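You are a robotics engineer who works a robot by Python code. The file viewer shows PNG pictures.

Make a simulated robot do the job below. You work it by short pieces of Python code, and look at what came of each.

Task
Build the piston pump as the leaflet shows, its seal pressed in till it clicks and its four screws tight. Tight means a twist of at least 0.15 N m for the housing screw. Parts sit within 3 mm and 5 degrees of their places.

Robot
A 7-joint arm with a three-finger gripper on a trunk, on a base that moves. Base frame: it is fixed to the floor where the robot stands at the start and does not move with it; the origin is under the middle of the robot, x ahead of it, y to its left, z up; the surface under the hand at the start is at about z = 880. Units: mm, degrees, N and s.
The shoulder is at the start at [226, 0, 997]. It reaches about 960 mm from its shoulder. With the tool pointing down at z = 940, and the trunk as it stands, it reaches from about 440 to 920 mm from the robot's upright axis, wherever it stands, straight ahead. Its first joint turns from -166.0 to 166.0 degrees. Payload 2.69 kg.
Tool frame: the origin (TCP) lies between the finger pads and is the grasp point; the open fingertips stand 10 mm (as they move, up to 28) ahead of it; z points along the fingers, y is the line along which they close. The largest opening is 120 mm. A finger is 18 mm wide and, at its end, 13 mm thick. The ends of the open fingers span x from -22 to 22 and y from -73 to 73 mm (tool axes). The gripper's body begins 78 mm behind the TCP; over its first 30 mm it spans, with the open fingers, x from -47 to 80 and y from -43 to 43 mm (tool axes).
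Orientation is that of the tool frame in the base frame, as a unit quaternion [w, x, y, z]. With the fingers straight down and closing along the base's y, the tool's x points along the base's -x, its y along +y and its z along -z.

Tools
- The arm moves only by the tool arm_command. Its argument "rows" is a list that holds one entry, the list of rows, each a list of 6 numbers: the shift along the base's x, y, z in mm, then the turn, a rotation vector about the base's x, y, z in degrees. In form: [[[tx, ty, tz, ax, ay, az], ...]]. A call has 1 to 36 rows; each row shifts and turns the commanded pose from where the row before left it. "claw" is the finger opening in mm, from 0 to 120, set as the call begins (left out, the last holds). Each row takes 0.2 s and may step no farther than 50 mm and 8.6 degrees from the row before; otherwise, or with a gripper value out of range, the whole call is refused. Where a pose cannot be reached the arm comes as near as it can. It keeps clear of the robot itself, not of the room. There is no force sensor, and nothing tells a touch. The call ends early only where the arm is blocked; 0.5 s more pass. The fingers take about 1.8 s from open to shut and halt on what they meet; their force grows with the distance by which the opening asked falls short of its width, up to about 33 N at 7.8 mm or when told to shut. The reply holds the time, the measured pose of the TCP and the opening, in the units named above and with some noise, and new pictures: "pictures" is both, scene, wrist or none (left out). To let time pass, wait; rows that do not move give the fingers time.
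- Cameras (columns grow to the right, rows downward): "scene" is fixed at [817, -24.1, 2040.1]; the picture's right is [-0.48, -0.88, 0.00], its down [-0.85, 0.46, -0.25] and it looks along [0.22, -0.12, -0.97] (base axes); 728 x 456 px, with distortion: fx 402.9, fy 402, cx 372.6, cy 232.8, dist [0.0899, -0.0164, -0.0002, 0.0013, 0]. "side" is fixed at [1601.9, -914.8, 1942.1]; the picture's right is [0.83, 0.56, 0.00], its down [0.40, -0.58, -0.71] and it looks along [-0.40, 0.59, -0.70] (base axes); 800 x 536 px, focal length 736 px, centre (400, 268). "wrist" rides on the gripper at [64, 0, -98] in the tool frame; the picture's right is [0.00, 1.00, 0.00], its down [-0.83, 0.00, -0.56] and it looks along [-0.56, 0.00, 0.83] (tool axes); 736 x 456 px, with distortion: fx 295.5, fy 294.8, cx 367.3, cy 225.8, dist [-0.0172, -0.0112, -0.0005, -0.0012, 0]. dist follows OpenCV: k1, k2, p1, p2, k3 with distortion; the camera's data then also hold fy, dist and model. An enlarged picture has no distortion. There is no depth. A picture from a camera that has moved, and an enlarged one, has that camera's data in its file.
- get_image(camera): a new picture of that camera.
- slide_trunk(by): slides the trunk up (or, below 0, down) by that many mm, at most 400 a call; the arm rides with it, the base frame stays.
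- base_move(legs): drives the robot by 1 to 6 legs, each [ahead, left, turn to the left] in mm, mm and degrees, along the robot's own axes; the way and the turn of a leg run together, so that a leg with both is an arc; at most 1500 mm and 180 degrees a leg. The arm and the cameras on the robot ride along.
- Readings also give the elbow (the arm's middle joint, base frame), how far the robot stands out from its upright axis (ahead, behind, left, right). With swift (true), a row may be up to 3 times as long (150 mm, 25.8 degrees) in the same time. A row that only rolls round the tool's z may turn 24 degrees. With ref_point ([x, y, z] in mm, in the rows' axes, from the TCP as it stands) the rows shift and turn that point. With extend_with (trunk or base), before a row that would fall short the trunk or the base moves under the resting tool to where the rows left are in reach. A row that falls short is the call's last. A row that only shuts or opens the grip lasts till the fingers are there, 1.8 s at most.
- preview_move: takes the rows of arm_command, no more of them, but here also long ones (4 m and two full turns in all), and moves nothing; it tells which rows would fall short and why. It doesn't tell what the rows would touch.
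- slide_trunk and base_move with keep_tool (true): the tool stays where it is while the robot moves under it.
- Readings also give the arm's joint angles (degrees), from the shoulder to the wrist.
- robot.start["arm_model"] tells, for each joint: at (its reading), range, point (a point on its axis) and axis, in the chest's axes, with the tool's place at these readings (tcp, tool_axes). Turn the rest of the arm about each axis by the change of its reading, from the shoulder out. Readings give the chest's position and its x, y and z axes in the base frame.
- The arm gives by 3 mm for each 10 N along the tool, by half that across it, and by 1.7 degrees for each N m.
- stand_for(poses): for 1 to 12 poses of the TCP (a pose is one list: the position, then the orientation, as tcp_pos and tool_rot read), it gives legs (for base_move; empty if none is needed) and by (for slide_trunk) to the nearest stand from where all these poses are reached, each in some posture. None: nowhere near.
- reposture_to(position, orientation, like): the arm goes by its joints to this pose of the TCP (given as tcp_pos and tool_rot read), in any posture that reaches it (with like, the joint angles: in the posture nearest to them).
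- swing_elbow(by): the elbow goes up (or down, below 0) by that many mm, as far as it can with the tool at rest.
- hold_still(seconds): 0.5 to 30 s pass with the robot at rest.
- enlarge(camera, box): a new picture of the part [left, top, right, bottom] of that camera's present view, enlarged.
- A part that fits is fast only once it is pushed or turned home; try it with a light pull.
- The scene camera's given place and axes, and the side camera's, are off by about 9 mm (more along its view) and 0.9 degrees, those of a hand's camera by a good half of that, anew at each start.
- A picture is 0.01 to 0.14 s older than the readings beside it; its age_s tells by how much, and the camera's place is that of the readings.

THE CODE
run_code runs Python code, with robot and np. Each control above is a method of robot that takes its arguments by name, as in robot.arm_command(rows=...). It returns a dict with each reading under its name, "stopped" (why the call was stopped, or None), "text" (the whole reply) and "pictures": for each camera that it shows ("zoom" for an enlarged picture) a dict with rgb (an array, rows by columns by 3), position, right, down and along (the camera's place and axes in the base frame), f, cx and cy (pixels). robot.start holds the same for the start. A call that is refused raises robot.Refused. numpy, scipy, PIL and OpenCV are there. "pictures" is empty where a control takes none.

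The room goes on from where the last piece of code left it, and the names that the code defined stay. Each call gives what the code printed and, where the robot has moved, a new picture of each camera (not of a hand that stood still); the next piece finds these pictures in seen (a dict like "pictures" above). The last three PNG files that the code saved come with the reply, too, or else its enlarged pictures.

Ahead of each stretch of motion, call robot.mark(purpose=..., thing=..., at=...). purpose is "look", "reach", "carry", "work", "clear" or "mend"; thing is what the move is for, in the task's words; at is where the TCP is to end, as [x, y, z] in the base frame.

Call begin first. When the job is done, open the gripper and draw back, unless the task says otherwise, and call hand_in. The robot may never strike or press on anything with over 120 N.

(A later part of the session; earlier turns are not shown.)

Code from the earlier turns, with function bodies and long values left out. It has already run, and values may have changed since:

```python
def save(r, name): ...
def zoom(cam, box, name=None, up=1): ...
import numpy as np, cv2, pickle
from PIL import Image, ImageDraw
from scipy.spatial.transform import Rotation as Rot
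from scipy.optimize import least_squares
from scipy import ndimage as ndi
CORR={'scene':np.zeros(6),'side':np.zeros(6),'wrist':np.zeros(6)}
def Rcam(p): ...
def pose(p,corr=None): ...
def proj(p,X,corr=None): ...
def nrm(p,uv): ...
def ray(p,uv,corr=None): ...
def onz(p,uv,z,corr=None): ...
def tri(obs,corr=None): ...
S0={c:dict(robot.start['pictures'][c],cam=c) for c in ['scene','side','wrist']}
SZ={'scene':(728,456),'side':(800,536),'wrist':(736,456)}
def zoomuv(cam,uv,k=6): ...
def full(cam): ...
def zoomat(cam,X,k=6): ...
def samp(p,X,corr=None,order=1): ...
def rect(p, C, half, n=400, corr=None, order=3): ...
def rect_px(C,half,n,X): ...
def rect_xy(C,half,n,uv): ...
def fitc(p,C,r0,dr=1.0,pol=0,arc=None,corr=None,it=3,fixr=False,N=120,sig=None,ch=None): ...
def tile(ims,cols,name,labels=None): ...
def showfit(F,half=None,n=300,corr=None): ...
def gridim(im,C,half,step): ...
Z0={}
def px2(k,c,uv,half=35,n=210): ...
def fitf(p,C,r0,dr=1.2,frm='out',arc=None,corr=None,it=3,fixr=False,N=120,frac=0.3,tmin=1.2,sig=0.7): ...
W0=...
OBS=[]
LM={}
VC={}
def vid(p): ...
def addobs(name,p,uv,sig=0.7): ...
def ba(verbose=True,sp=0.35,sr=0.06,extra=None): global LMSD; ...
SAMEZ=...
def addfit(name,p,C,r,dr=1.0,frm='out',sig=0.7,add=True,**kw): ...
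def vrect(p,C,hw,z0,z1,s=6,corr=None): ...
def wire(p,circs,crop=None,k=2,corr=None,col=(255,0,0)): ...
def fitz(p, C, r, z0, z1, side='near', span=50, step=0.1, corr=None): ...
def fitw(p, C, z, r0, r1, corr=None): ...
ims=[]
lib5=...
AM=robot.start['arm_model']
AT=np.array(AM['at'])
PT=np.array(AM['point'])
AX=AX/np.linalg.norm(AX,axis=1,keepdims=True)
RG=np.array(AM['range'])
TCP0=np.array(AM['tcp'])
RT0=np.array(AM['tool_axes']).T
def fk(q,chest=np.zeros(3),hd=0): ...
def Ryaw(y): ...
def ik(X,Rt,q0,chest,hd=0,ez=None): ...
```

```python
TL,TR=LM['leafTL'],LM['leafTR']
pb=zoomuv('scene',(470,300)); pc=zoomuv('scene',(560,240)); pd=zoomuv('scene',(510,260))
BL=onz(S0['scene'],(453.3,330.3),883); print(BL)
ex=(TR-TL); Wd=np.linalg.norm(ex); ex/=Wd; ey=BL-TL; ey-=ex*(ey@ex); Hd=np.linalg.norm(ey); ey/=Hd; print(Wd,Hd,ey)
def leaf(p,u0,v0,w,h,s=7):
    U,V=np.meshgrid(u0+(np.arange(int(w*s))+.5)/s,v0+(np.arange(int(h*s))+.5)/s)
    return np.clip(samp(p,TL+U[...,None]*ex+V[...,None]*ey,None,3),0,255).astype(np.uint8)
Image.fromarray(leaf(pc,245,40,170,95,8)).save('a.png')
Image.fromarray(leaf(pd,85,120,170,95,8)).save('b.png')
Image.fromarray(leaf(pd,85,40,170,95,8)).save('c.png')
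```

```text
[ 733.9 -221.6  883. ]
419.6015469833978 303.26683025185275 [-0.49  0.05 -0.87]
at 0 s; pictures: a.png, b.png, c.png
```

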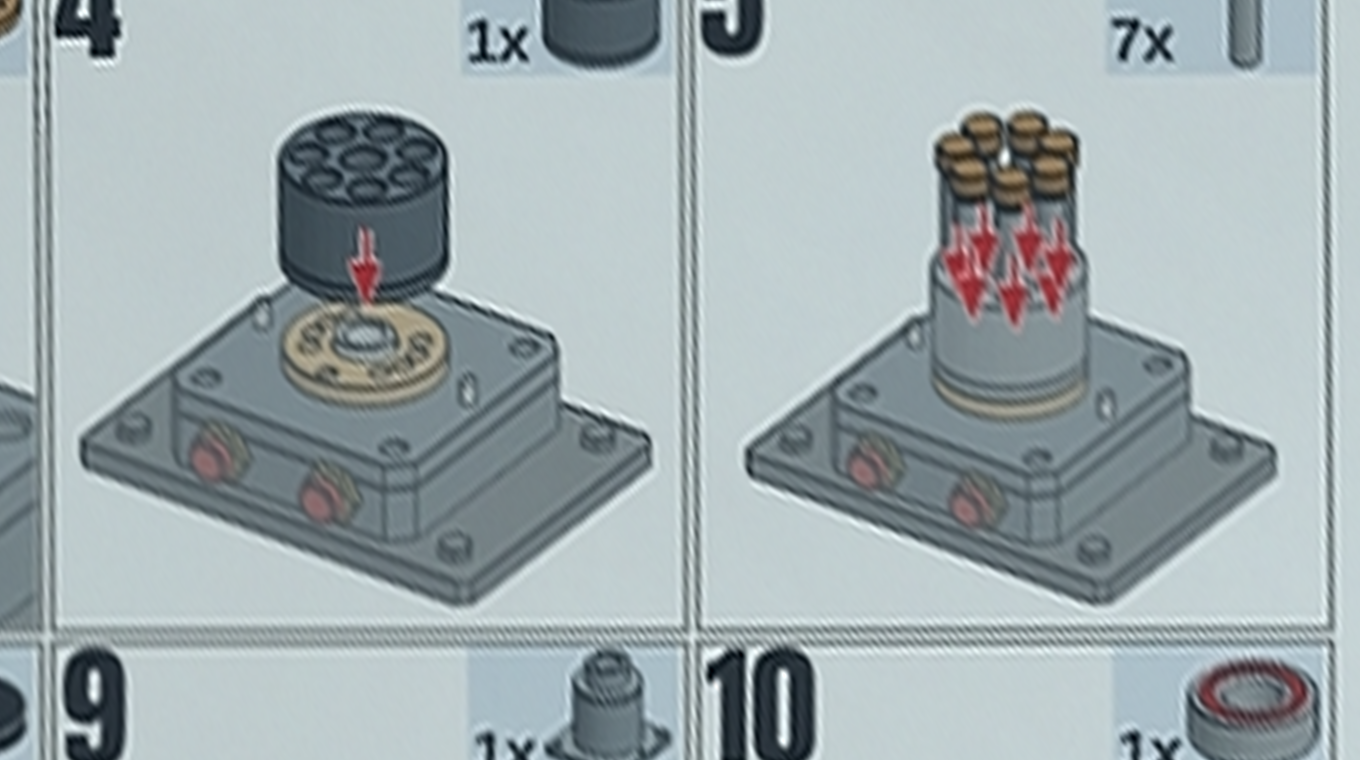

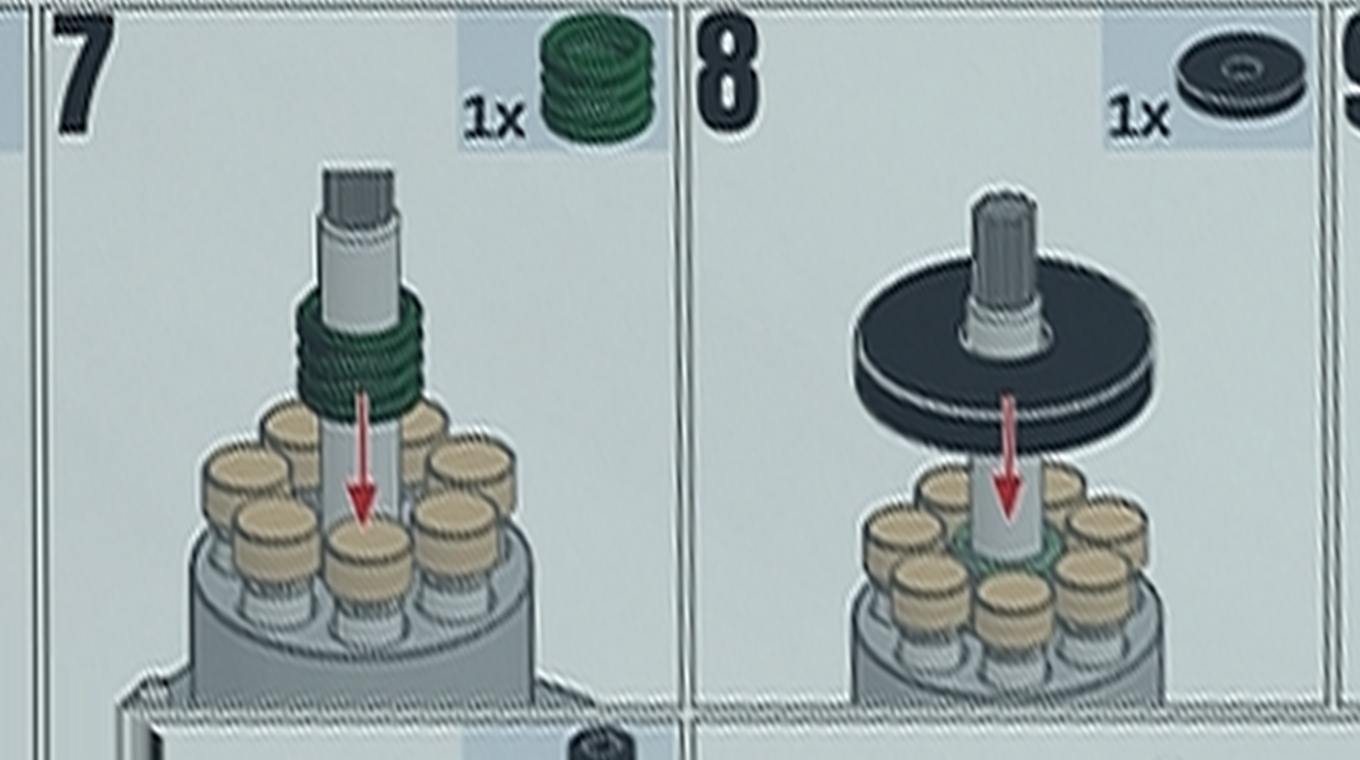

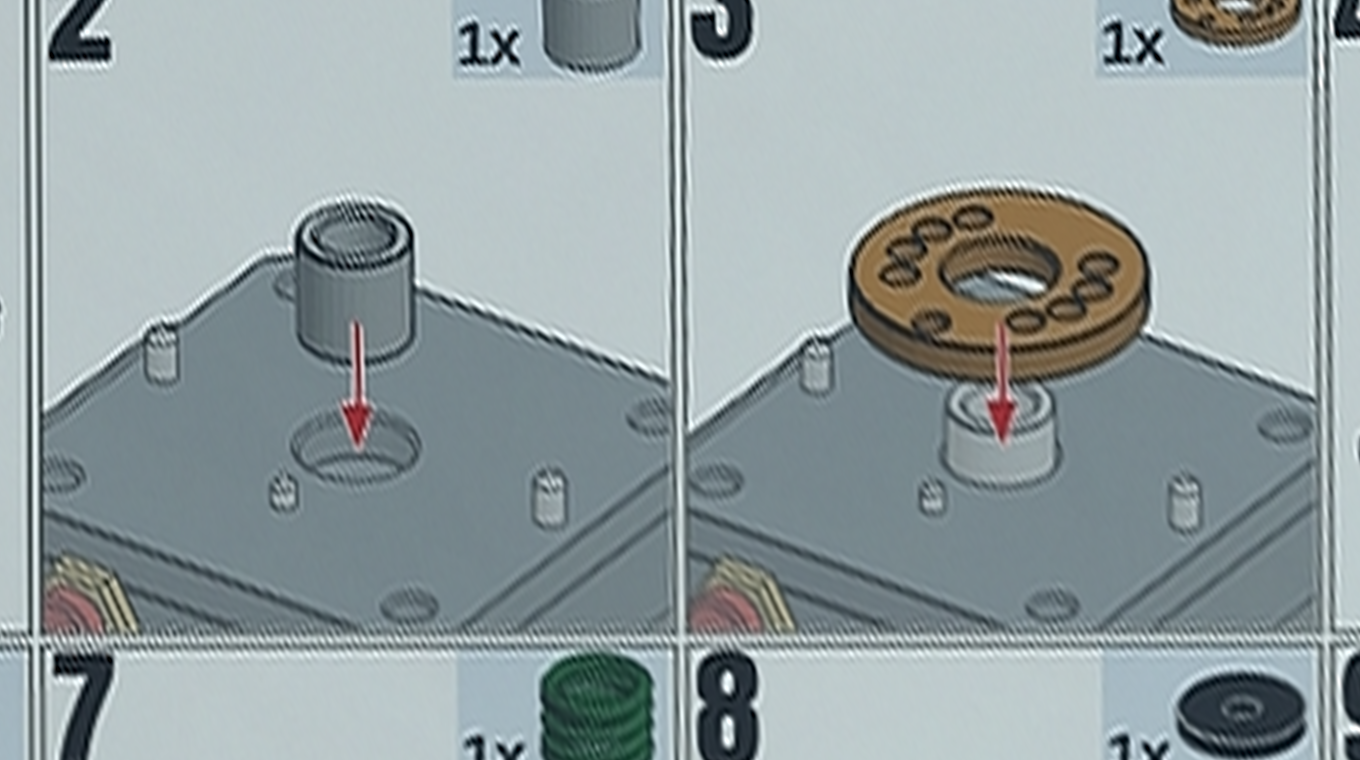

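```python
def prev(stand,wps,dz=39):
    cur=np.array(robot.start['tcp_pos']); y=0; rows=[]
    for X in wps:
        T=np.array(X[:3],float)-np.array([stand[0],stand[1],dz]); rows.append([*map(float,T-cur),0,0,float(X[3]-y)]); cur=T; y=X[3]
    print(stand,robot.preview_move(rows=[rows])['text'][:700]); print()
prev((334,130),[(918,76,990,0),(918,76,915,0),(761,-36,1000,-30),(761,-36,950,-30),(911,249,905,35),(761,-36,950,-71),(1129,368,920,0),(1129,368,1000,0),(761,-36,1000,-11)])
prev((334,130),[(1000,91,1000,0),(1235,91,960,0),(1235,91,903,0),(1235,91,960,0),(900,60,1100,0),(761,-36,1135,-30),(761,-36,1000,-30)])
prev((309,-170),[(761,-36,1040,0),(761,-36,1000,0),(980,-40,1040,0),(1131,-259,1000,-10),(1086,-531,1000,-20),(1086,-531,955,-20),(1000,-100,1100,0),(761,-36,1140,0)])
prev((309,-170),[(761,-36,1040,0),(716,-72,1120,0),(716,-72,1120,150),(716,-72,1120,0),(716,-72,1120,-150),(806,0,1120,0),(1000,-100,1120,0),(1050,-400,1120,-30),(965,-597,1130,-30)])
```

```text
(334, 130) every row is in reach

(334, 130) every row is in reach

(309, -170) would fall short: row 8 (row 8: the arm would meet the robot's body; short by 47.0 mm and 0.0 degrees; another posture of the arm reaches the last pose; with extend_with the robot looks for a place from which the rows are in reach)

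(309, -170) would fall short: row 3, 4 (row 3: the arm would meet the robot's body; short by 0.0 mm and 25.0 degrees; another posture of the arm reaches the last pose; with extend_with the robot looks for a place from which the rows are in reach)
at 0 s; pictures: scene, wrist, side
```

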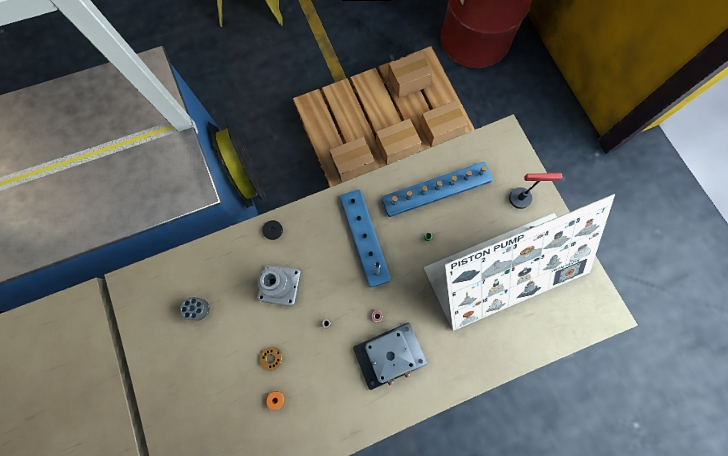

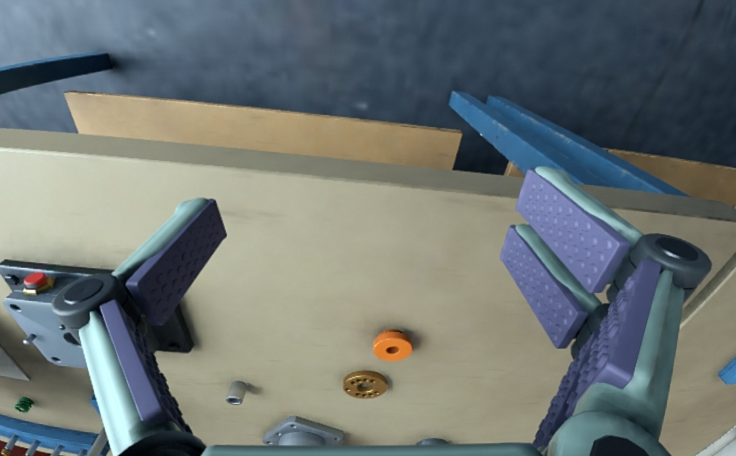

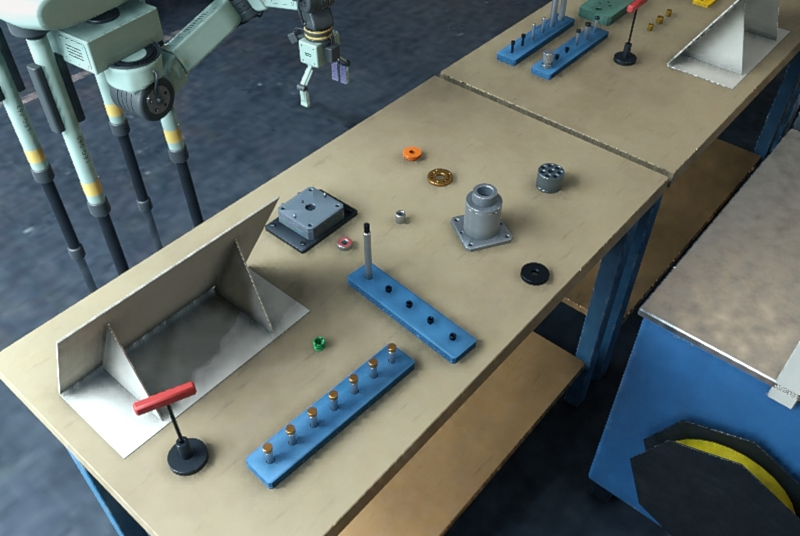

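```python
lib6=r'''
LOG=[]
def qR(q): return Rot.from_quat([q[1],q[2],q[3],q[0]]).as_matrix()
def yaw_of(R): return float(np.degrees(np.arctan2(-R[1,0],-R[0,0])))
def tilt_of(R): return np.degrees(np.array([R[0,2],R[1,2]]))   # lean of the tool's z towards +x,+y
def upd(r,reset=False,quiet=False):
    global RD,TP,TR_,CMD,CYAW
    RD=r; TP=np.array(r['tcp_pos'],float); TR_=qR(r['tool_rot'])
    if reset:
        CMD=TP.copy(); y=yaw_of(TR_); CYAW=y+360*round((globals().get('CYAW',0)-y)/360)
    LOG.append(dict({k:v for k,v in r.items() if k not in('pictures','text')},cmd=CMD.copy(),cyaw=CYAW))
    if not quiet:
        print('t',r['t'],'tcp',TP,'yaw %.2f'%yaw_of(TR_),'tilt',tilt_of(TR_),'| err',TP-CMD,'%.2f'%((yaw_of(TR_)-CYAW+180)%360-180),'| grip',r['grip_width'],'elbow',r['elbow'],'q',r['joint angles'],'chest',r['chest position'],'STOP '+str(r['stopped']) if r['stopped'] else '')
        if 'short' in r['text']: print(r['text'])
def path(P,v=42,w=8.0,rad=40,vend=None,acc=16):
    # P: list of (x,y,z,yaw); rounded corners; returns the poses after each row
    P=np.array(P,float); S=np.array([1,1,1,v/w]); Q=P*S
    keep=[0]+[i for i in range(1,len(Q)) if np.linalg.norm(Q[i]-Q[i-1])>1e-6]; Q=Q[keep]
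    if len(Q)<2: return P[-1:]
    rads=rad if np.ndim(rad) else [rad]*len(P)
    pts=[Q[0]]
    for i in range(1,len(Q)-1):
        a,b=Q[i-1]-Q[i],Q[i+1]-Q[i]; la,lb=np.linalg.norm(a),np.linalg.norm(b); rr=rads[keep[i]-1]
        A=Q[i]+a/la*min(rr,la*(0.5 if i>1 else 0.7)); B=Q[i]+b/lb*min(rr,lb*(0.5 if i<len(Q)-2 else 0.7))
        for t in np.linspace(0,1,12): pts.append((1-t)**2*A+2*t*(1-t)*Q[i]+t*t*B)
    pts.append(Q[-1]); pts=np.array(pts); d=np.diff(pts,axis=0)
    ds=np.maximum(np.linalg.norm(d[:,:3],axis=1),abs(d[:,3]))+1e-9; s=np.r_[0,np.cumsum(ds)]
    g=np.linspace(0,s[-1],400); v0=min(v,6); v1=min(v,6 if vend is None else vend)
    vv=np.minimum(v,np.minimum(np.sqrt(v0**2+2*acc*g),np.sqrt(v1**2+2*acc*0.6*(s[-1]-g))))
    T=np.r_[0,np.cumsum(np.diff(g)/(0.5*(vv[1:]+vv[:-1])))]; n=max(1,int(np.ceil(T[-1])))
    si=np.interp(np.arange(1,n+1)/n*T[-1],T,g)
    return np.stack([np.interp(si,s,pts[:,k]) for k in range(4)],-1)/S
def torows(Ps):
    D=np.diff(np.vstack([[*CMD,CYAW],Ps]),axis=0)
    return [[float(d[0]),float(d[1]),float(d[2]),0.,0.,float(d[3])] for d in D]
def run(Ps,claw=None,hold=0,quiet=False,lean=None):
    global CMD,CYAW
    rows=torows(Ps)+[[0.]*6 for _ in range(hold)]
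    if lean is not None:
        n=len(Ps)
        for r_ in rows[:n]: r_[3]+=float(lean[0])/n; r_[4]+=float(lean[1])/n
    while rows:
        part,rows=rows[:36],rows[36:]
        kw={} if claw is None else {'claw':float(claw)}
        r=robot.arm_command(rows=[part],pictures='none',**kw)
        d=np.sum(part,axis=0); CMD=CMD+d[:3]; CYAW+=d[5]
        upd(r,quiet=quiet)
        if r['stopped'] or 'short' in r['text']: print(r['text']); return False
    return True
def wp(X,y=None): return [float(X[0]),float(X[1]),float(X[2]),float(CYAW if y is None else y)]
def go(wps,claw=None,hold=0,quiet=False,lean=None,**kw):
    return run(path([[*CMD,CYAW]]+[list(w) for w in wps],**kw),claw,hold,quiet,lean)
def check(wps,**kw):
    rows=torows(path([[*CMD,CYAW]]+[list(w) for w in wps],**kw)); print(len(rows),'rows:',robot.preview_move(rows=[rows[:36]])['text'][:500])
def grip(w,quiet=False):
    r=robot.arm_command(rows=[[[0.]*6]],claw=float(w),pictures='none'); upd(r,quiet=quiet); return r['grip_width']
def mark(p,t,at): robot.mark(purpose=p,thing=t,at=[float(x) for x in at[:3]])
'''
open('lib6.py','w').write(lib6); exec(lib6)
upd(robot.start,reset=True)
mark('reach','bush',[912,381,1037])
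r=robot.slide_trunk(by=39); upd(r,reset=True); print(r['text'])
r=robot.base_move(legs=[[336,129,0]]); upd(r,reset=True); print(r['text'])
```

```text
t 0.0 tcp [576.  251.6 998.7] yaw -0.00 tilt [0. 0.] | err [0. 0. 0.] 0.00 | grip 120.1 elbow [250.7, 345.4, 1106.4] q [-91.3, 105.3, 65.0, 105.5, -112.5, -108.8, -21.4] chest [125.8, 0.5, 996.5] 
t 1.1 tcp [ 576.5  251.7 1037.9] yaw -0.00 tilt [0. 0.] | err [0. 0. 0.] 0.00 | grip 120.1 elbow [248.4, 342.9, 1142.9] q [-91.3, 105.2, 65.0, 105.5, -112.5, -108.8, -21.4] chest [125.9, -0.5, 1036.0] 
t: 1.1
tcp_pos: [576.5, 251.7, 1037.9]
tool_rot: [0.0, 0.0, 1.0, 0.0]
grip_width: 120.1
joint angles: [-91.3, 105.2, 65.0, 105.5, -112.5, -108.8, -21.4]
elbow: [248.4, 342.9, 1142.9]
trunk travel left (down, up): [-613.0, 0.0]
robot x, y, heading: [-2.3, 0.6, -0.2]
stands out: [623.0, 306.0, 414.0, 306.0]
chest position: [125.9, -0.5, 1036.0]
chest axes: [[1.0, 0.0, -0.0002], [0.0, 1.0, -0.0001], [0.0002, 0.0001, 1.0]]
t 3.5 tcp [ 908.8  381.7 1038.2] yaw 0.23 tilt [0.11 0.  ] | err [0. 0. 0.] 0.00 | grip 120.1 elbow [583.0, 471.9, 1145.9] q [-91.2, 105.3, 65.0, 105.4, -112.6, -108.9, -21.4] chest [462.2, 129.2, 1035.3] 
t: 3.5
tcp_pos: [908.8, 381.7, 1038.2]
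tool_rot: [0.001, -0.002, 1.0, 0.0]
grip_width: 120.1
joint angles: [-91.2, 105.3, 65.0, 105.4, -112.6, -108.9, -21.4]
elbow: [583.0, 471.9, 1145.9]
trunk travel left (down, up): [-612.0, 1.0]
robot x, y, heading: [333.1, 129.6, 0.4]
stands out: [622.0, 306.0, 414.0, 306.0]
chest position: [462.2, 129.2, 1035.3]
chest axes: [[1.0, 0.0052, 0.0003], [-0.0052, 1.0, 0.0001], [-0.0003, -0.0001, 1.0]]
at 4 s; pictures: scene, wrist, side
```

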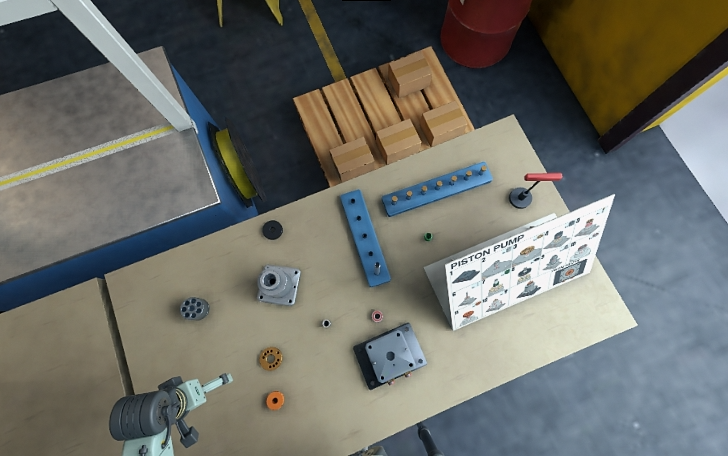

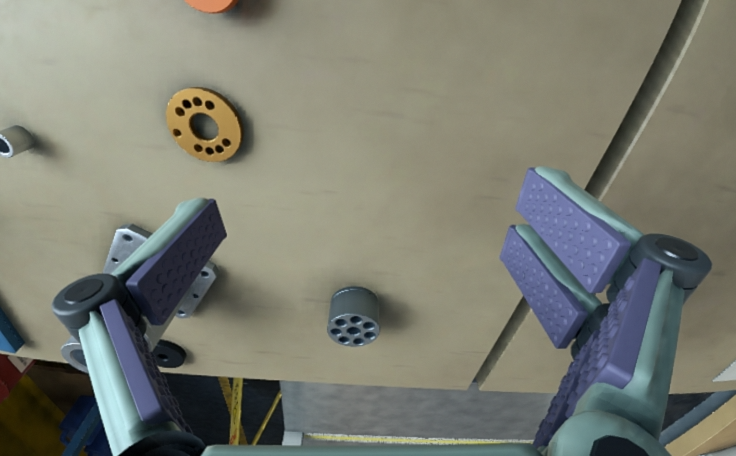

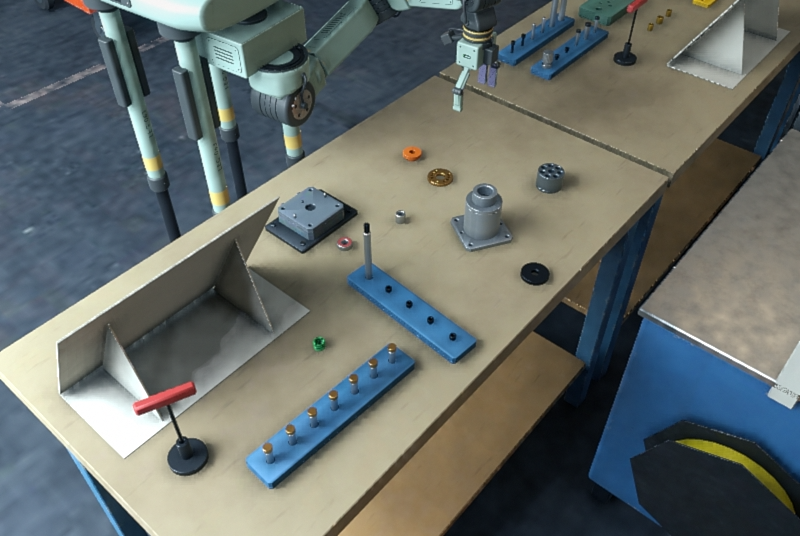

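```python
lib7=r'''
SPEC={'base_hole':(12.1,'out'),'bush':(8.0,'out'),'valve':(12.15,'out'),'seal':(7.8,'out'),'barrel':(8.3,'out'),'housing':(17.35,'out'),'swash':(8.65,'out'),'bearing':(13.55,'in'),'hp0':(4.0,'out')}
for i in range(7): SPEC['pist%d'%i]=(7.3,'in')
for i in range(4): SPEC['screw%d'%i]=(3.75,'out'); SPEC['bh%d'%i]=(5.1,'out'); SPEC['hh%d'%i]=(5.12,'out')
def coarse(p,C,r,search=5,corr=None):
    s=8 if r<15 else 5; half=r+search+3; n=int(2*half*s); im=rect(p,C,half,n,corr,1).astype(np.float32)
    gx=ndi.gaussian_filter(im,(1.5,1.5,0),order=(0,1,0)); gy=ndi.gaussian_filter(im,(1.5,1.5,0),order=(1,0,0))
    k=int(search*s); sc=np.zeros((2*k+1,2*k+1)); c=n/2-0.5
    for a in np.linspace(0,2*np.pi,72,endpoint=False):
        x=int(round(c+r*s*np.cos(a))); y=int(round(c+r*s*np.sin(a)))
        g=gx[y-k:y+k+1,x-k:x+k+1]*np.cos(a)+gy[y-k:y+k+1,x-k:x+k+1]*np.sin(a)
        sc+=np.sqrt(np.linalg.norm(g,axis=-1))
    j,i=np.unravel_index(sc.argmax(),sc.shape)
    return np.array([C[0]-(j-k)/s,C[1]-(i-k)/s,C[2]])
def zoomfit(cam,X,r,search=4):
    p=S0[cam] if cam!='wrist' else full('wrist')
    o,R=pose(p); dep=(np.array(X)-o)@R[:,2]
    k=float(np.clip(SZ[cam][1]*0.85/(2*(r+search+2)*p['f']/dep*1.15),1.5,6))
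    return zoomuv(cam,proj(p,X),k)
def look(names,cam='wrist',search=4,dr=1.0,name='a.png',cols=5,**kw):
    out={};ims=[];lab=[]
    for n in names:
        r,frm=SPEC[n]; p=zoomfit(cam,LM[n],r,search)
        try:
            C=coarse(p,LM[n],r,search) if search else LM[n]
            F=fitf(p,C,r,dr,frm,**{'frac':0.15,'tmin':0.8,'sig':1.0,**kw})
        except Exception as e: print(n,'failed',e); continue
        out[n]=F; ims.append(showfit(F,n=250)); lab.append('%s r%.2f m%.2f'%(n,F['r'],F['mad'])); print(n,'d',F['C'][:2]-LM[n][:2],'r %.2f mad %.2f'%(F['r'],F['mad']))
    if name: tile(ims,min(cols,len(ims)),name,lab)
    return out
def accept(out,names=None,mm=0.12):
    for n,F in out.items():
        if names is None or n in names:
            o,R=pose(F['p']); addobs(n,F['p'],F['uv'],max(0.7,mm*F['p']['f']/np.linalg.norm(F['C']-o)))
'''
open('lib7.py','w').write(lib7); exec(lib7)
o=look(['valve','barrel','bush','hh2','swash'],search=7)
p=full('wrist'); print(p['position'],p['right'],p['along'])
```

```text
valve d [ 1.5  -1.22] r 12.13 mad 0.01
barrel d [ 1.81 -0.58] r 8.22 mad 0.02
bush d [ 1.45 -1.86] r 7.98 mad 0.04
hh2 d [ 1.31 -0.99] r 5.15 mad 0.01
swash d [ 1.63 -1.35] r 8.59 mad 0.04
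[ 845.6  381.5 1136.8] [-0.01  1.   -0.  ] [ 0.56  0.   -0.83]
at 4 s; pictures: a.png
```

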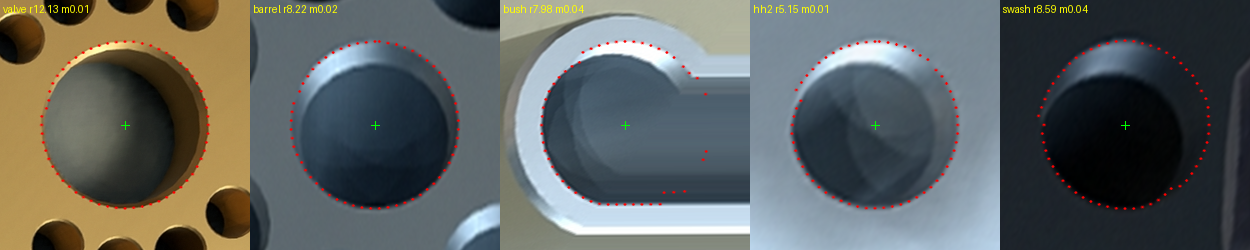

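```python
accept(o,['valve','barrel','hh2','swash']); ba()
B=LM['bush']; print(B,LM['base_hole'])
mark('reach','bush',[B[0],B[1],925])
go([wp([B[0],B[1]+30,1010],-22),wp([B[0],B[1],962],-25)],claw=44)
o=look(['bush','bearing','hh2','hh1','screw0','screw1'],search=4)
```

```text
scene [-5.21 -2.53  1.71] [ 0.35 -0.06  0.62] sd [2.63 3.14 3.38] [0.14 0.08 0.1 ]
side [-2.93 -0.51 -6.04] [-0.34 -0.09  0.01] sd [3.16 3.2  3.91] [0.08 0.09 0.09]
wrist [-0.3  -1.2  -0.04] [-0.07  0.14  0.39] sd [2.47 2.57 3.14] [0.1  0.11 0.09]
rms 0.4439326581052454 n 78 views 2
big []
[919.25  75.33 904.2 ] [761.93 -35.85 924.49]
t 6.2 tcp [918.6  76.3 963.8] yaw -24.60 tilt [-0.2   0.16] | err [-0.65  0.97  1.8 ] 0.40 | grip 43.9 elbow [761.3, 400.0, 1172.4] q [-59.0, 110.2, 72.6, 124.6, -116.5, -92.2, -44.3] chest [461.2, 130.5, 1036.0] 
bush d [0.69 0.29] r 8.04 mad 0.01
bearing d [ 0.67 -0.18] r 13.58 mad 0.01
hh2 d [-3.57 -2.67] r 5.74 mad 0.17
hh1 d [-2.41 -4.29] r 5.33 mad 0.25
screw0 d [3.7  0.34] r 4.48 mad 0.15
screw1 d [-1.44 -3.42] r 4.25 mad 0.13
at 6 s; pictures: scene, wrist, side, a.png
```

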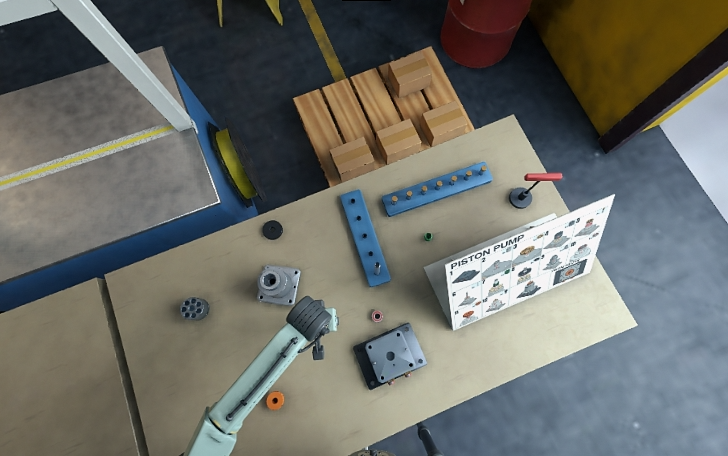

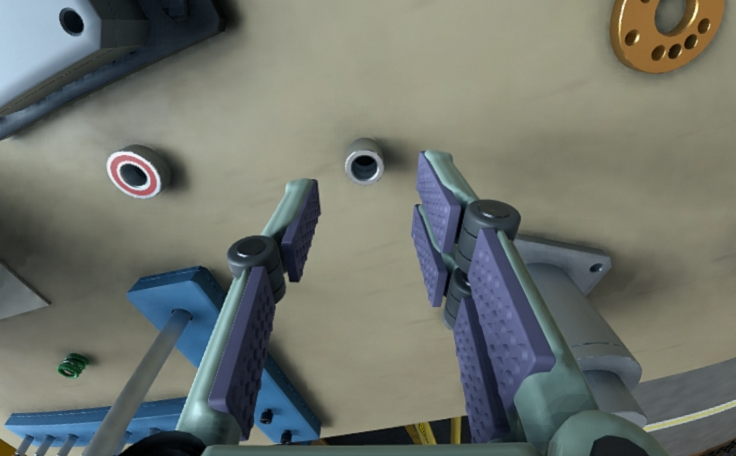

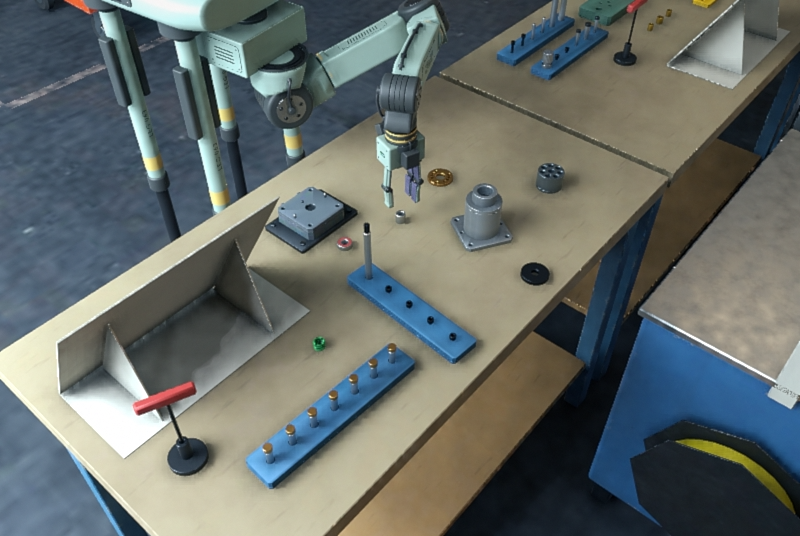

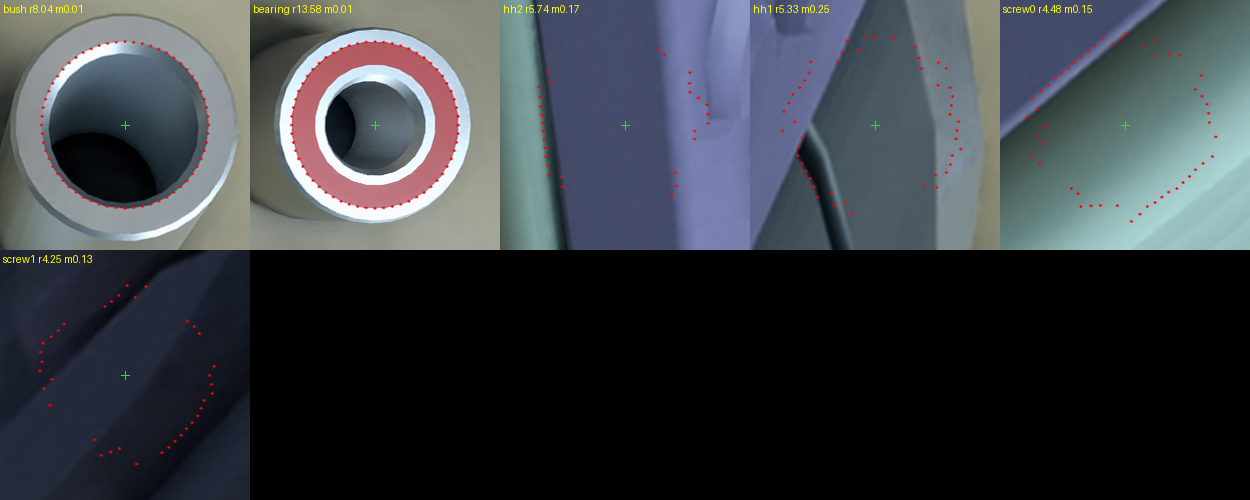

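```python
accept(o,['bush','bearing'])
o=look(['bh0','hh3','screw2'],search=3); 
pw=zoomuv('wrist',(425,185),4); ps=zoomuv('side',(403,185),6); pw2=zoomuv('wrist',(310,205),4)
tile([cv2.resize(pw['rgb'],None,fx=1.0,fy=1.0),pw2['rgb']],2,'b.png')
Image.fromarray(cv2.resize(ps['rgb'][60:460,200:600],None,fx=2.5,fy=2.5,interpolation=cv2.INTER_CUBIC)).save('c.png')
p=full('wrist'); print(TR_.T@(p['position']-TP), TR_.T@Rcam(p))
```

```text
bh0 d [0.31 0.26] r 5.09 mad 0.05
hh3 d [0.53 0.97] r 5.16 mad 0.02
screw2 d [ 2.06 -0.49] r 3.79 mad 0.04
[ 63.19   0.52 -97.53] [[ 0.   -0.83 -0.56]
 [ 1.    0.    0.  ]
 [-0.   -0.56  0.83]]
at 6 s; pictures: a.png, b.png, c.png
```

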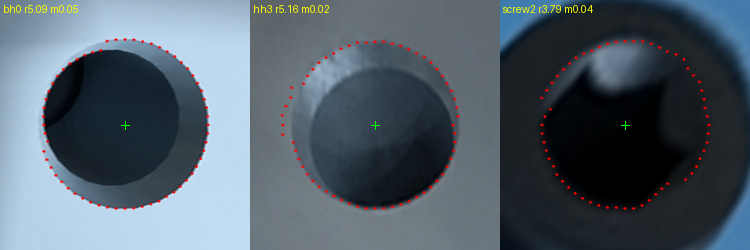

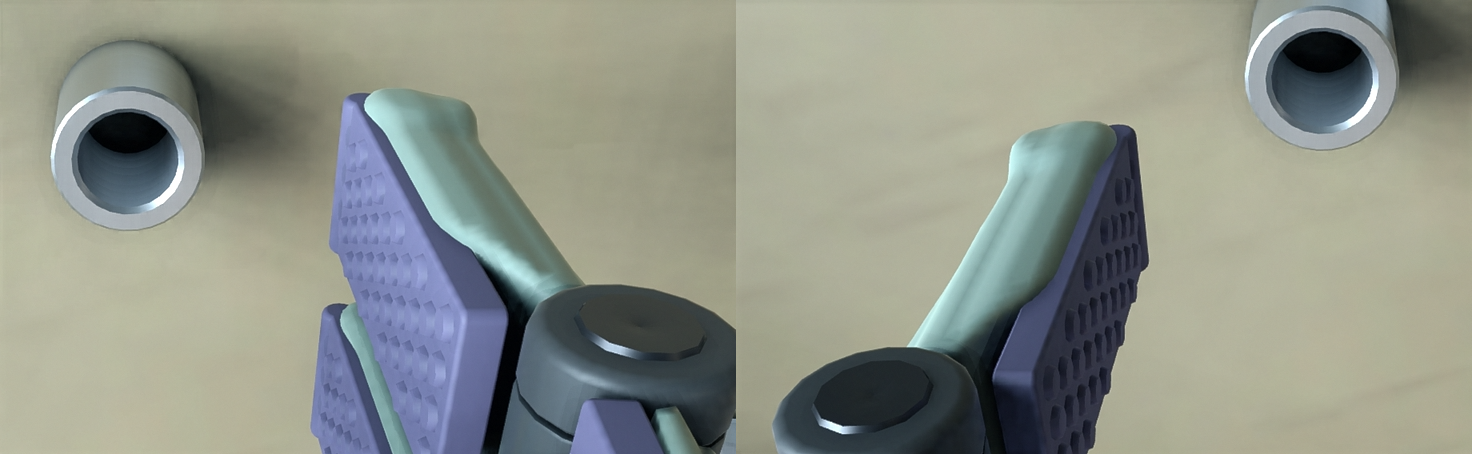

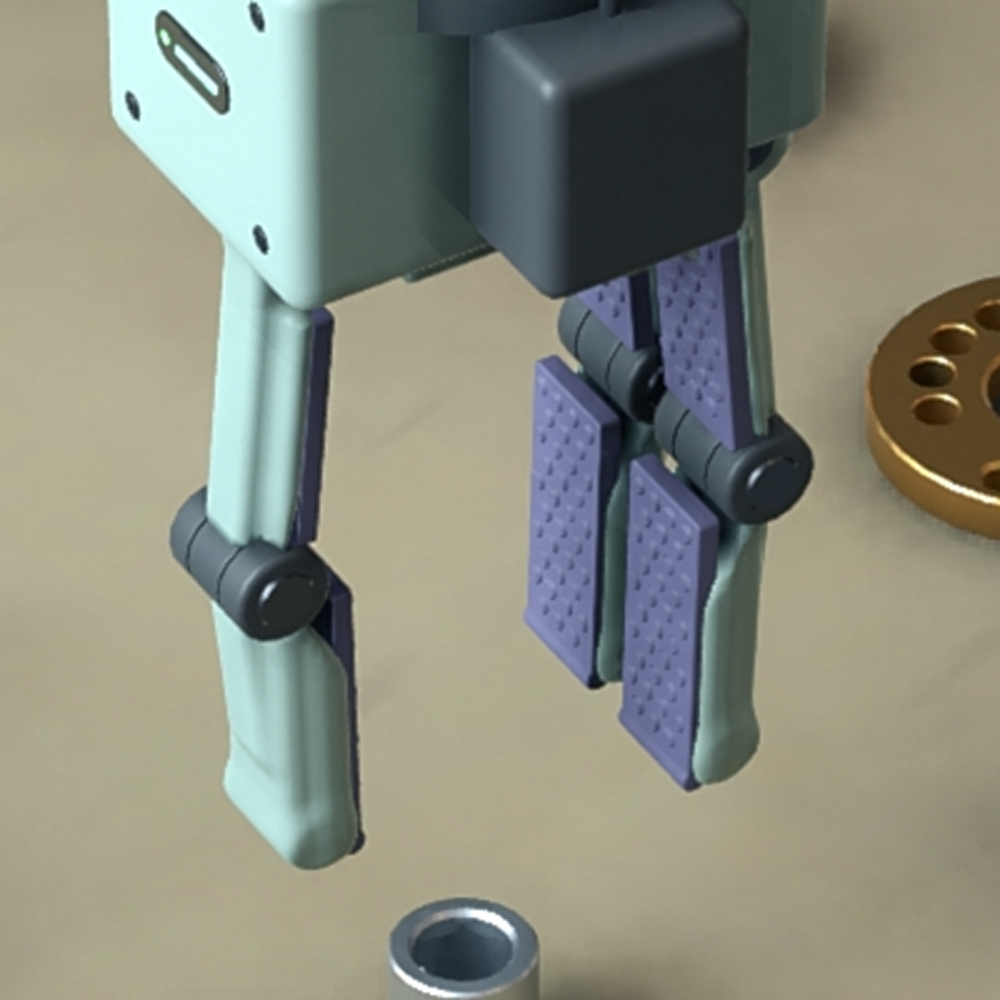

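```python
accept(o,['bh0','hh3']); ba()
def sd(uv): return (200+uv[0]/2.5,60+uv[1]/2.5)
for a,b in [((345,98),(525,620)),((329,246),(590,686)),((468,318),(538,362)),((323,309),(619,717)),((311,430),(686,787))]:
    X,e=tri([(pw,a),(ps,sd(b))]); print(TR_.T@(X-TP),np.round(e,2))
def intool(p,uv,axis,val):
    o_,d=ray(p,uv); o_=TR_.T@(o_-TP); d=TR_.T@d; return o_+d*(val-o_[axis])/d[axis]
print(intool(pw2,(1135-736,129),0,9),intool(pw2,(1149-736,266),0,-9))
print(intool(pw,(345,98),0,22),intool(pw,(329,246),0,4),intool(pw,(323,309),0,-4),intool(pw,(311,430),0,-22))
print(LM['bush'],LMSD['bush'],LM['base_hole'])
```

```text
scene [-5.23 -3.17  2.18] [ 0.37 -0.07  0.6 ] sd [1.89 2.8  3.15] [0.13 0.08 0.09]
side [-2.32 -0.41 -6.3 ] [-0.36 -0.1  -0.  ] sd [2.71 2.85 3.39] [0.07 0.08 0.09]
wrist [-0.85 -0.6   0.67] [-0.09  0.13  0.39] sd [1.42 1.97 2.73] [0.09 0.09 0.09]
rms 0.4626275953262839 n 82 views 3
big []
[19.55 22.64 24.53] [0.03 0.03]
[ 1.92 22.65 24.31] [0.12 0.12]
[ 19.37  24.57 -21.67] [0.19 0.19]
[-6.29 22.57 24.08] [0.02 0.02]
[-24.18  22.67  24.15] [0.05 0.05]
[  9.   -20.91  19.35] [ -9.   -21.07  20.29]
[22.   21.38 17.7 ] [ 4.   21.78 20.3 ] [-4.   21.8  20.12] [-22.    22.05  21.18]
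[920.35  74.74 904.29] [1.57 1.45 3.04] [762.97 -36.32 924.46]
at 6 s; pictures: none, as the robot has not moved
```

```python
np.set_printoptions(precision=4); print(TR_.T@Rcam(p)); np.set_printoptions(precision=2)
th=np.arctan2(0.5559,0.8312)
MR=np.array([[0,-np.cos(th),-np.sin(th)],[1,0,0],[0,-np.sin(th),np.cos(th)]]); MP=np.array([64.,0,-98.])
def camtool(p=None,vc=True):
    p=p or full('wrist'); Rg=Rcam(p); o_=np.array(p['position'],float)
    if vc and vid(p) in VC: v=VC[vid(p)]; o_=o_+Rg@v[:3]; Rg=Rg@Rot.from_rotvec(v[3:]).as_matrix()
    Rt=Rg@MR.T; return o_-Rt@MP,Rt
FT=[((345,98),(525,620)),((329,246),(590,686)),((323,309),(619,717)),((311,430),(686,787))]
for i,(a,b) in enumerate(FT): addobs('f%d'%i,pw,a,2.5); addobs('f%d'%i,ps,sd(b),1.0)
WT=np.array([-0.75,-3.36,2.07])
def extra(L,C): return np.r_[(C['wrist'][:3]-WT)/0.4,(L['bush'][2]-902)/0.5]
ba(extra=extra)
Tc,Rc=camtool(p); print('camtool',Tc,yaw_of(Rc),tilt_of(Rc),'TP',TP,'CMD',CMD)
for i in range(4): print(Rc.T@(LM['f%d'%i]-Tc))
for v in VC.values(): print(v[:3],np.degrees(v[3:]))
print(LM['bush'],LM['base_hole'])
```

```text
[[ 0.0048 -0.8309 -0.5564]
 [ 1.      0.0038  0.0029]
 [-0.0002 -0.5564  0.8309]]
scene [-5.17 -1.59  4.67] [ 0.36 -0.08  0.56] sd [1.6  2.52 1.48] [0.13 0.08 0.08]
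side [-2.39  0.33 -3.07] [-0.36 -0.12 -0.04] sd [2.28 1.88 2.44] [0.07 0.08 0.07]
wrist [-0.75 -3.21  2.02] [-0.11  0.15  0.36] sd [0.38 0.38 0.35] [0.09 0.08 0.08]
rms 0.4582165856548521 n 90 views 3
big []
camtool [919.68  76.53 963.36] -24.361033112201014 [-0.17  0.15] TP [918.6  76.3 963.8] CMD [919.25  75.33 962.  ]
[21.75 22.01 26.54]
[ 4.14 21.92 26.35]
[-4.07 21.83 26.12]
[-21.95  21.86  26.19]
[-0.07  0.18  0.02] [-0.    0.02  0.  ]
[ 0.19 -0.12 -0.06] [-0.    0.02 -0.02]
[-0.14  0.01  0.02] [-0.   -0.03  0.03]
[919.11  75.3  901.89] [761.84 -35.86 921.98]
at 6 s; pictures: none, as the robot has not moved
```

```python
MR=Rot.from_rotvec([0,0,-0.005]).as_matrix()@MR
def now(p=None,quiet=False):
    global TC,RC,OFF
    TC,RC=camtool(p); OFF=TC-CMD
    LOG[-1]['tc']=TC.copy(); LOG[-1]['rc']=RC.copy()
    if not quiet: print('TC',TC,'yaw %.2f'%yaw_of(RC),'tilt',tilt_of(RC),'OFF',OFF,'TP-TC',TP-TC)
now()
B=LM['bush']; T=np.array([B[0],B[1],919.5])
go([wp(T-OFF)],v=25); now()
grip(17); now()
pw=zoomuv('wrist',(368,200),3); Image.fromarray(pw['rgb']).save('b.png')
o=look(['bush'],search=3)
```

```text
TC [919.55  76.24 963.35] yaw -24.65 tilt [-0.17  0.15] OFF [0.3  0.91 1.35] TP-TC [-0.95  0.06  0.45]
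t 7.3 tcp [919.2  75.6 917.9] yaw -24.93 tilt [0. 0.] | err [ 0.39  1.21 -0.25] 0.07 | grip 43.9 elbow [768.0, 405.4, 1152.6] q [-58.7, 107.9, 78.1, 127.7, -111.3, -88.1, -45.3] chest [461.9, 128.5, 1034.5] 
TC [920.93  75.58 916.73] yaw -24.90 tilt [-0.01  0.13] OFF [ 2.12  1.19 -1.42] TP-TC [-1.73  0.02  1.17]
t 8.0 tcp [919.3  75.5 917.8] yaw -24.93 tilt [-0.09  0.14] | err [ 0.49  1.11 -0.35] 0.07 | grip 21.6 elbow [763.5, 402.9, 1149.1] q [-58.7, 107.9, 78.2, 127.7, -111.3, -88.2, -45.3] chest [462.0, 128.4, 1034.5] 
TC [920.9   75.52 916.7 ] yaw -24.89 tilt [-0.03  0.15] OFF [ 2.09  1.13 -1.45] TP-TC [-1.6  -0.02  1.1 ]
bush d [1.29 0.83] r 8.00 mad 0.01
at 8 s; pictures: scene, wrist, side, b.png, a.png
```

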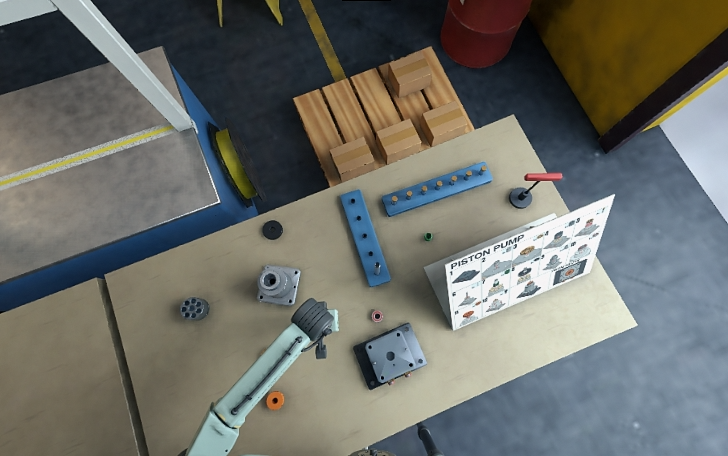

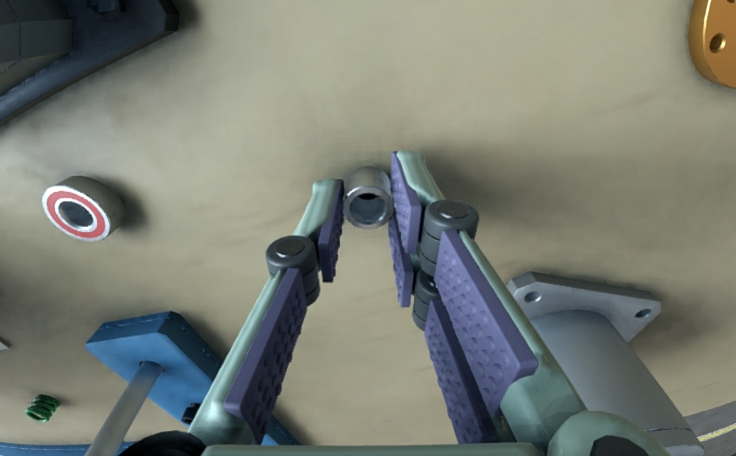

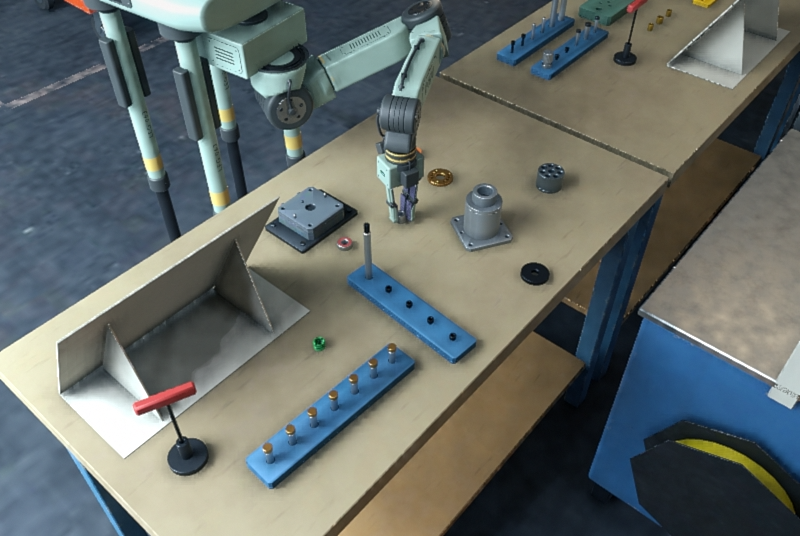

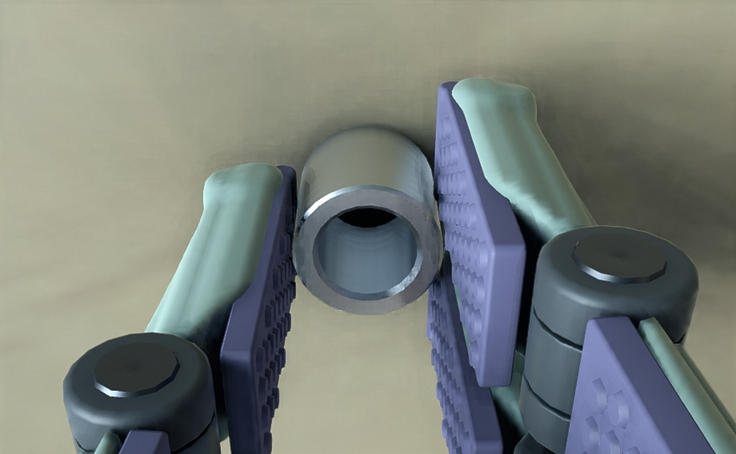

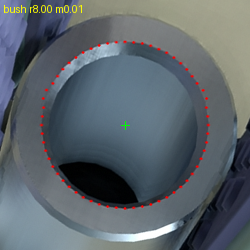

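```python
Fb=o['bush']
o=look(['bearing','hh2','hh3','screw1','screw2'],search=3)
accept(o,['bearing','hh2','hh3']); ba(extra=extra,sp=0.6)
for v in VC.values(): print(v[:3],np.degrees(v[3:]))
now(); print(LM['bush'])
```

```text
bearing d [1.2  1.25] r 13.44 mad 0.01
hh2 d [0.91 0.57] r 5.17 mad 0.01
hh3 d [1.19 0.51] r 5.16 mad 0.02
screw1 d [1.03 0.9 ] r 3.42 mad 0.16
screw2 d [136.53 178.38] r 224.97 mad 0.08
scene [-5.24 -1.93  4.56] [ 0.36 -0.11  0.5 ] sd [1.63 2.54 1.74] [0.13 0.08 0.09]
side [-0.76  0.38 -3.41] [-0.36 -0.15 -0.1 ] sd [2.57 1.93 2.84] [0.07 0.09 0.08]
wrist [-0.79 -3.21  2.  ] [-0.12  0.18  0.3 ] sd [0.39 0.38 0.36] [0.09 0.08 0.09]
rms 0.4450208017488417 n 93 views 4
big []
[-0.21  0.35  0.17] [0.   0.02 0.01]
[ 0.52 -0.15 -0.04] [-0.01  0.02 -0.02]
[0.14 0.26 0.26] [-0.01 -0.    0.05]
[-0.57 -0.26 -0.49] [ 0.01 -0.04 -0.03]
TC [920.17  75.14 916.95] yaw -24.88 tilt [-0.06  0.11] OFF [ 1.36  0.76 -1.19] TP-TC [-0.87  0.36  0.85]
[919.59  75.48 901.86]
at 8 s; pictures: a.png
```

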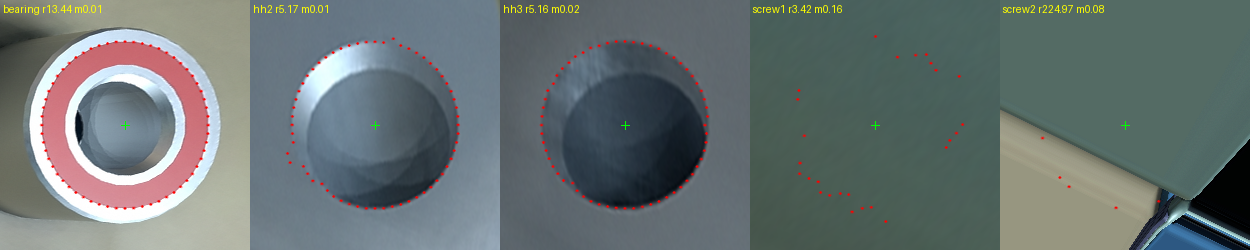

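```python
lib8=r'''
def pose(p,corr=None):
    c=(CORR if corr is None else corr)[p['cam']]
    if p['cam']=='wrist': c=c+VC.get(vid(p),0)
    R=Rcam(p)
    return np.array(p['position'],float)+R@c[:3], R@Rot.from_rotvec(c[3:]).as_matrix()
def localize(out,names=None,sp=0.8,sr=0.05,mm=0.12,maxmad=0.08):
    Fs={n:F for n,F in out.items() if (names is None or n in names) and F['mad']<maxmad and abs(F['r']-SPEC[n][0])<0.03*SPEC[n][0]+0.1}
    if not Fs: print('no landmark'); return
    p0=next(iter(Fs.values()))['p']; v=vid(p0)
    def f(x):
        VC[v]=x; r=[x[:3]/sp,x[3:]/np.radians(sr)]
        for n,F in Fs.items():
            o,d=ray(F['p'],F['uv']); e=LM[n]-o; r.append((e-d*(e@d))/mm)
        return np.concatenate(r)
    s=least_squares(f,np.zeros(6),loss='soft_l1',f_scale=2); VC[v]=s.x
    sd=np.sqrt(np.diag(np.linalg.inv(s.jac.T@s.jac)))
    print('loc',list(Fs),'shift',Rcam(p0)@s.x[:3],'rot',np.degrees(s.x[3:]),'sd',sd[:3],'res',np.linalg.norm(s.fun[6:].reshape(-1,3),axis=1)*mm)
    now(p0); return list(Fs)
def inhand(h,r,frm='out',search=2,dr=0.8,name='b.png',**kw):
    # h: guess of the circle's centre in the tool frame (its z is kept)
    X=TC+RC@np.array(h,float); p=zoomfit('wrist',X,r,search)
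    C=coarse(p,X,r,search) if search else X
    F=fitf(p,C,r,dr,frm,**{'frac':0.15,'tmin':0.8,'sig':1.0,**kw})
    hh=RC.T@(F['C']-TC); o,_=pose(p); h2=RC.T@(o+(F['C']-o)*r/F['r']-TC)
    print('in hand',hh,'r %.2f mad %.2f'%(F['r'],F['mad']),'by size',h2)
    if name: Image.fromarray(showfit(F,n=300)).save(name)
    return hh
'''
open('lib8.py','w').write(lib8); exec(lib8)
now()
H=inhand(RC.T@(LM['bush']-TC),8.03,name=None)
P=LM['base_hole']
mark('carry','bush',[P[0],P[1],950])
OF=np.array([1.0,0.8,0.])
go([wp([CMD[0],CMD[1],965]),wp([P[0]-OF[0]+15,P[1]-OF[1]+10,995],-44),wp([P[0]-OF[0],P[1]-OF[1],968],-46)],rad=35); now()
o=look(['base_hole','bh0','bh1','bh2','bh3'],search=3)
```

```text
TC [920.17  75.14 916.95] yaw -24.88 tilt [-0.06  0.11] OFF [ 1.36  0.76 -1.19] TP-TC [-0.87  0.36  0.85]
in hand [ 0.5   0.34 15.09] r 8.03 mad 0.01 by size [ 0.49  0.34 15.11]
t 10.2 tcp [761.3 -35.4 968.1] yaw -46.05 tilt [ 0.12 -0.3 ] | err [-0.14  1.29  0.1 ] -0.05 | grip 21.1 elbow [831.9, 317.6, 1177.0] q [-39.7, 110.7, 60.9, 140.6, -125.0, -90.7, -60.2] chest [461.6, 128.5, 1034.5] 
TC [762.38 -37.   968.63] yaw -46.12 tilt [ 0.07 -0.21] OFF [ 0.95 -0.31  0.63] TP-TC [-1.08  1.6  -0.53]
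base_hole d [-0.23 -0.54] r 12.58 mad 0.13
bh0 d [-0.21 -0.25] r 5.18 mad 0.01
bh1 d [-0.32 -0.41] r 5.17 mad 0.02
bh2 d [-0.87 -0.48] r 4.94 mad 0.10
bh3 d [-0.69  0.02] r 5.18 mad 0.01
at 10 s; pictures: scene, wrist, side, a.png
```

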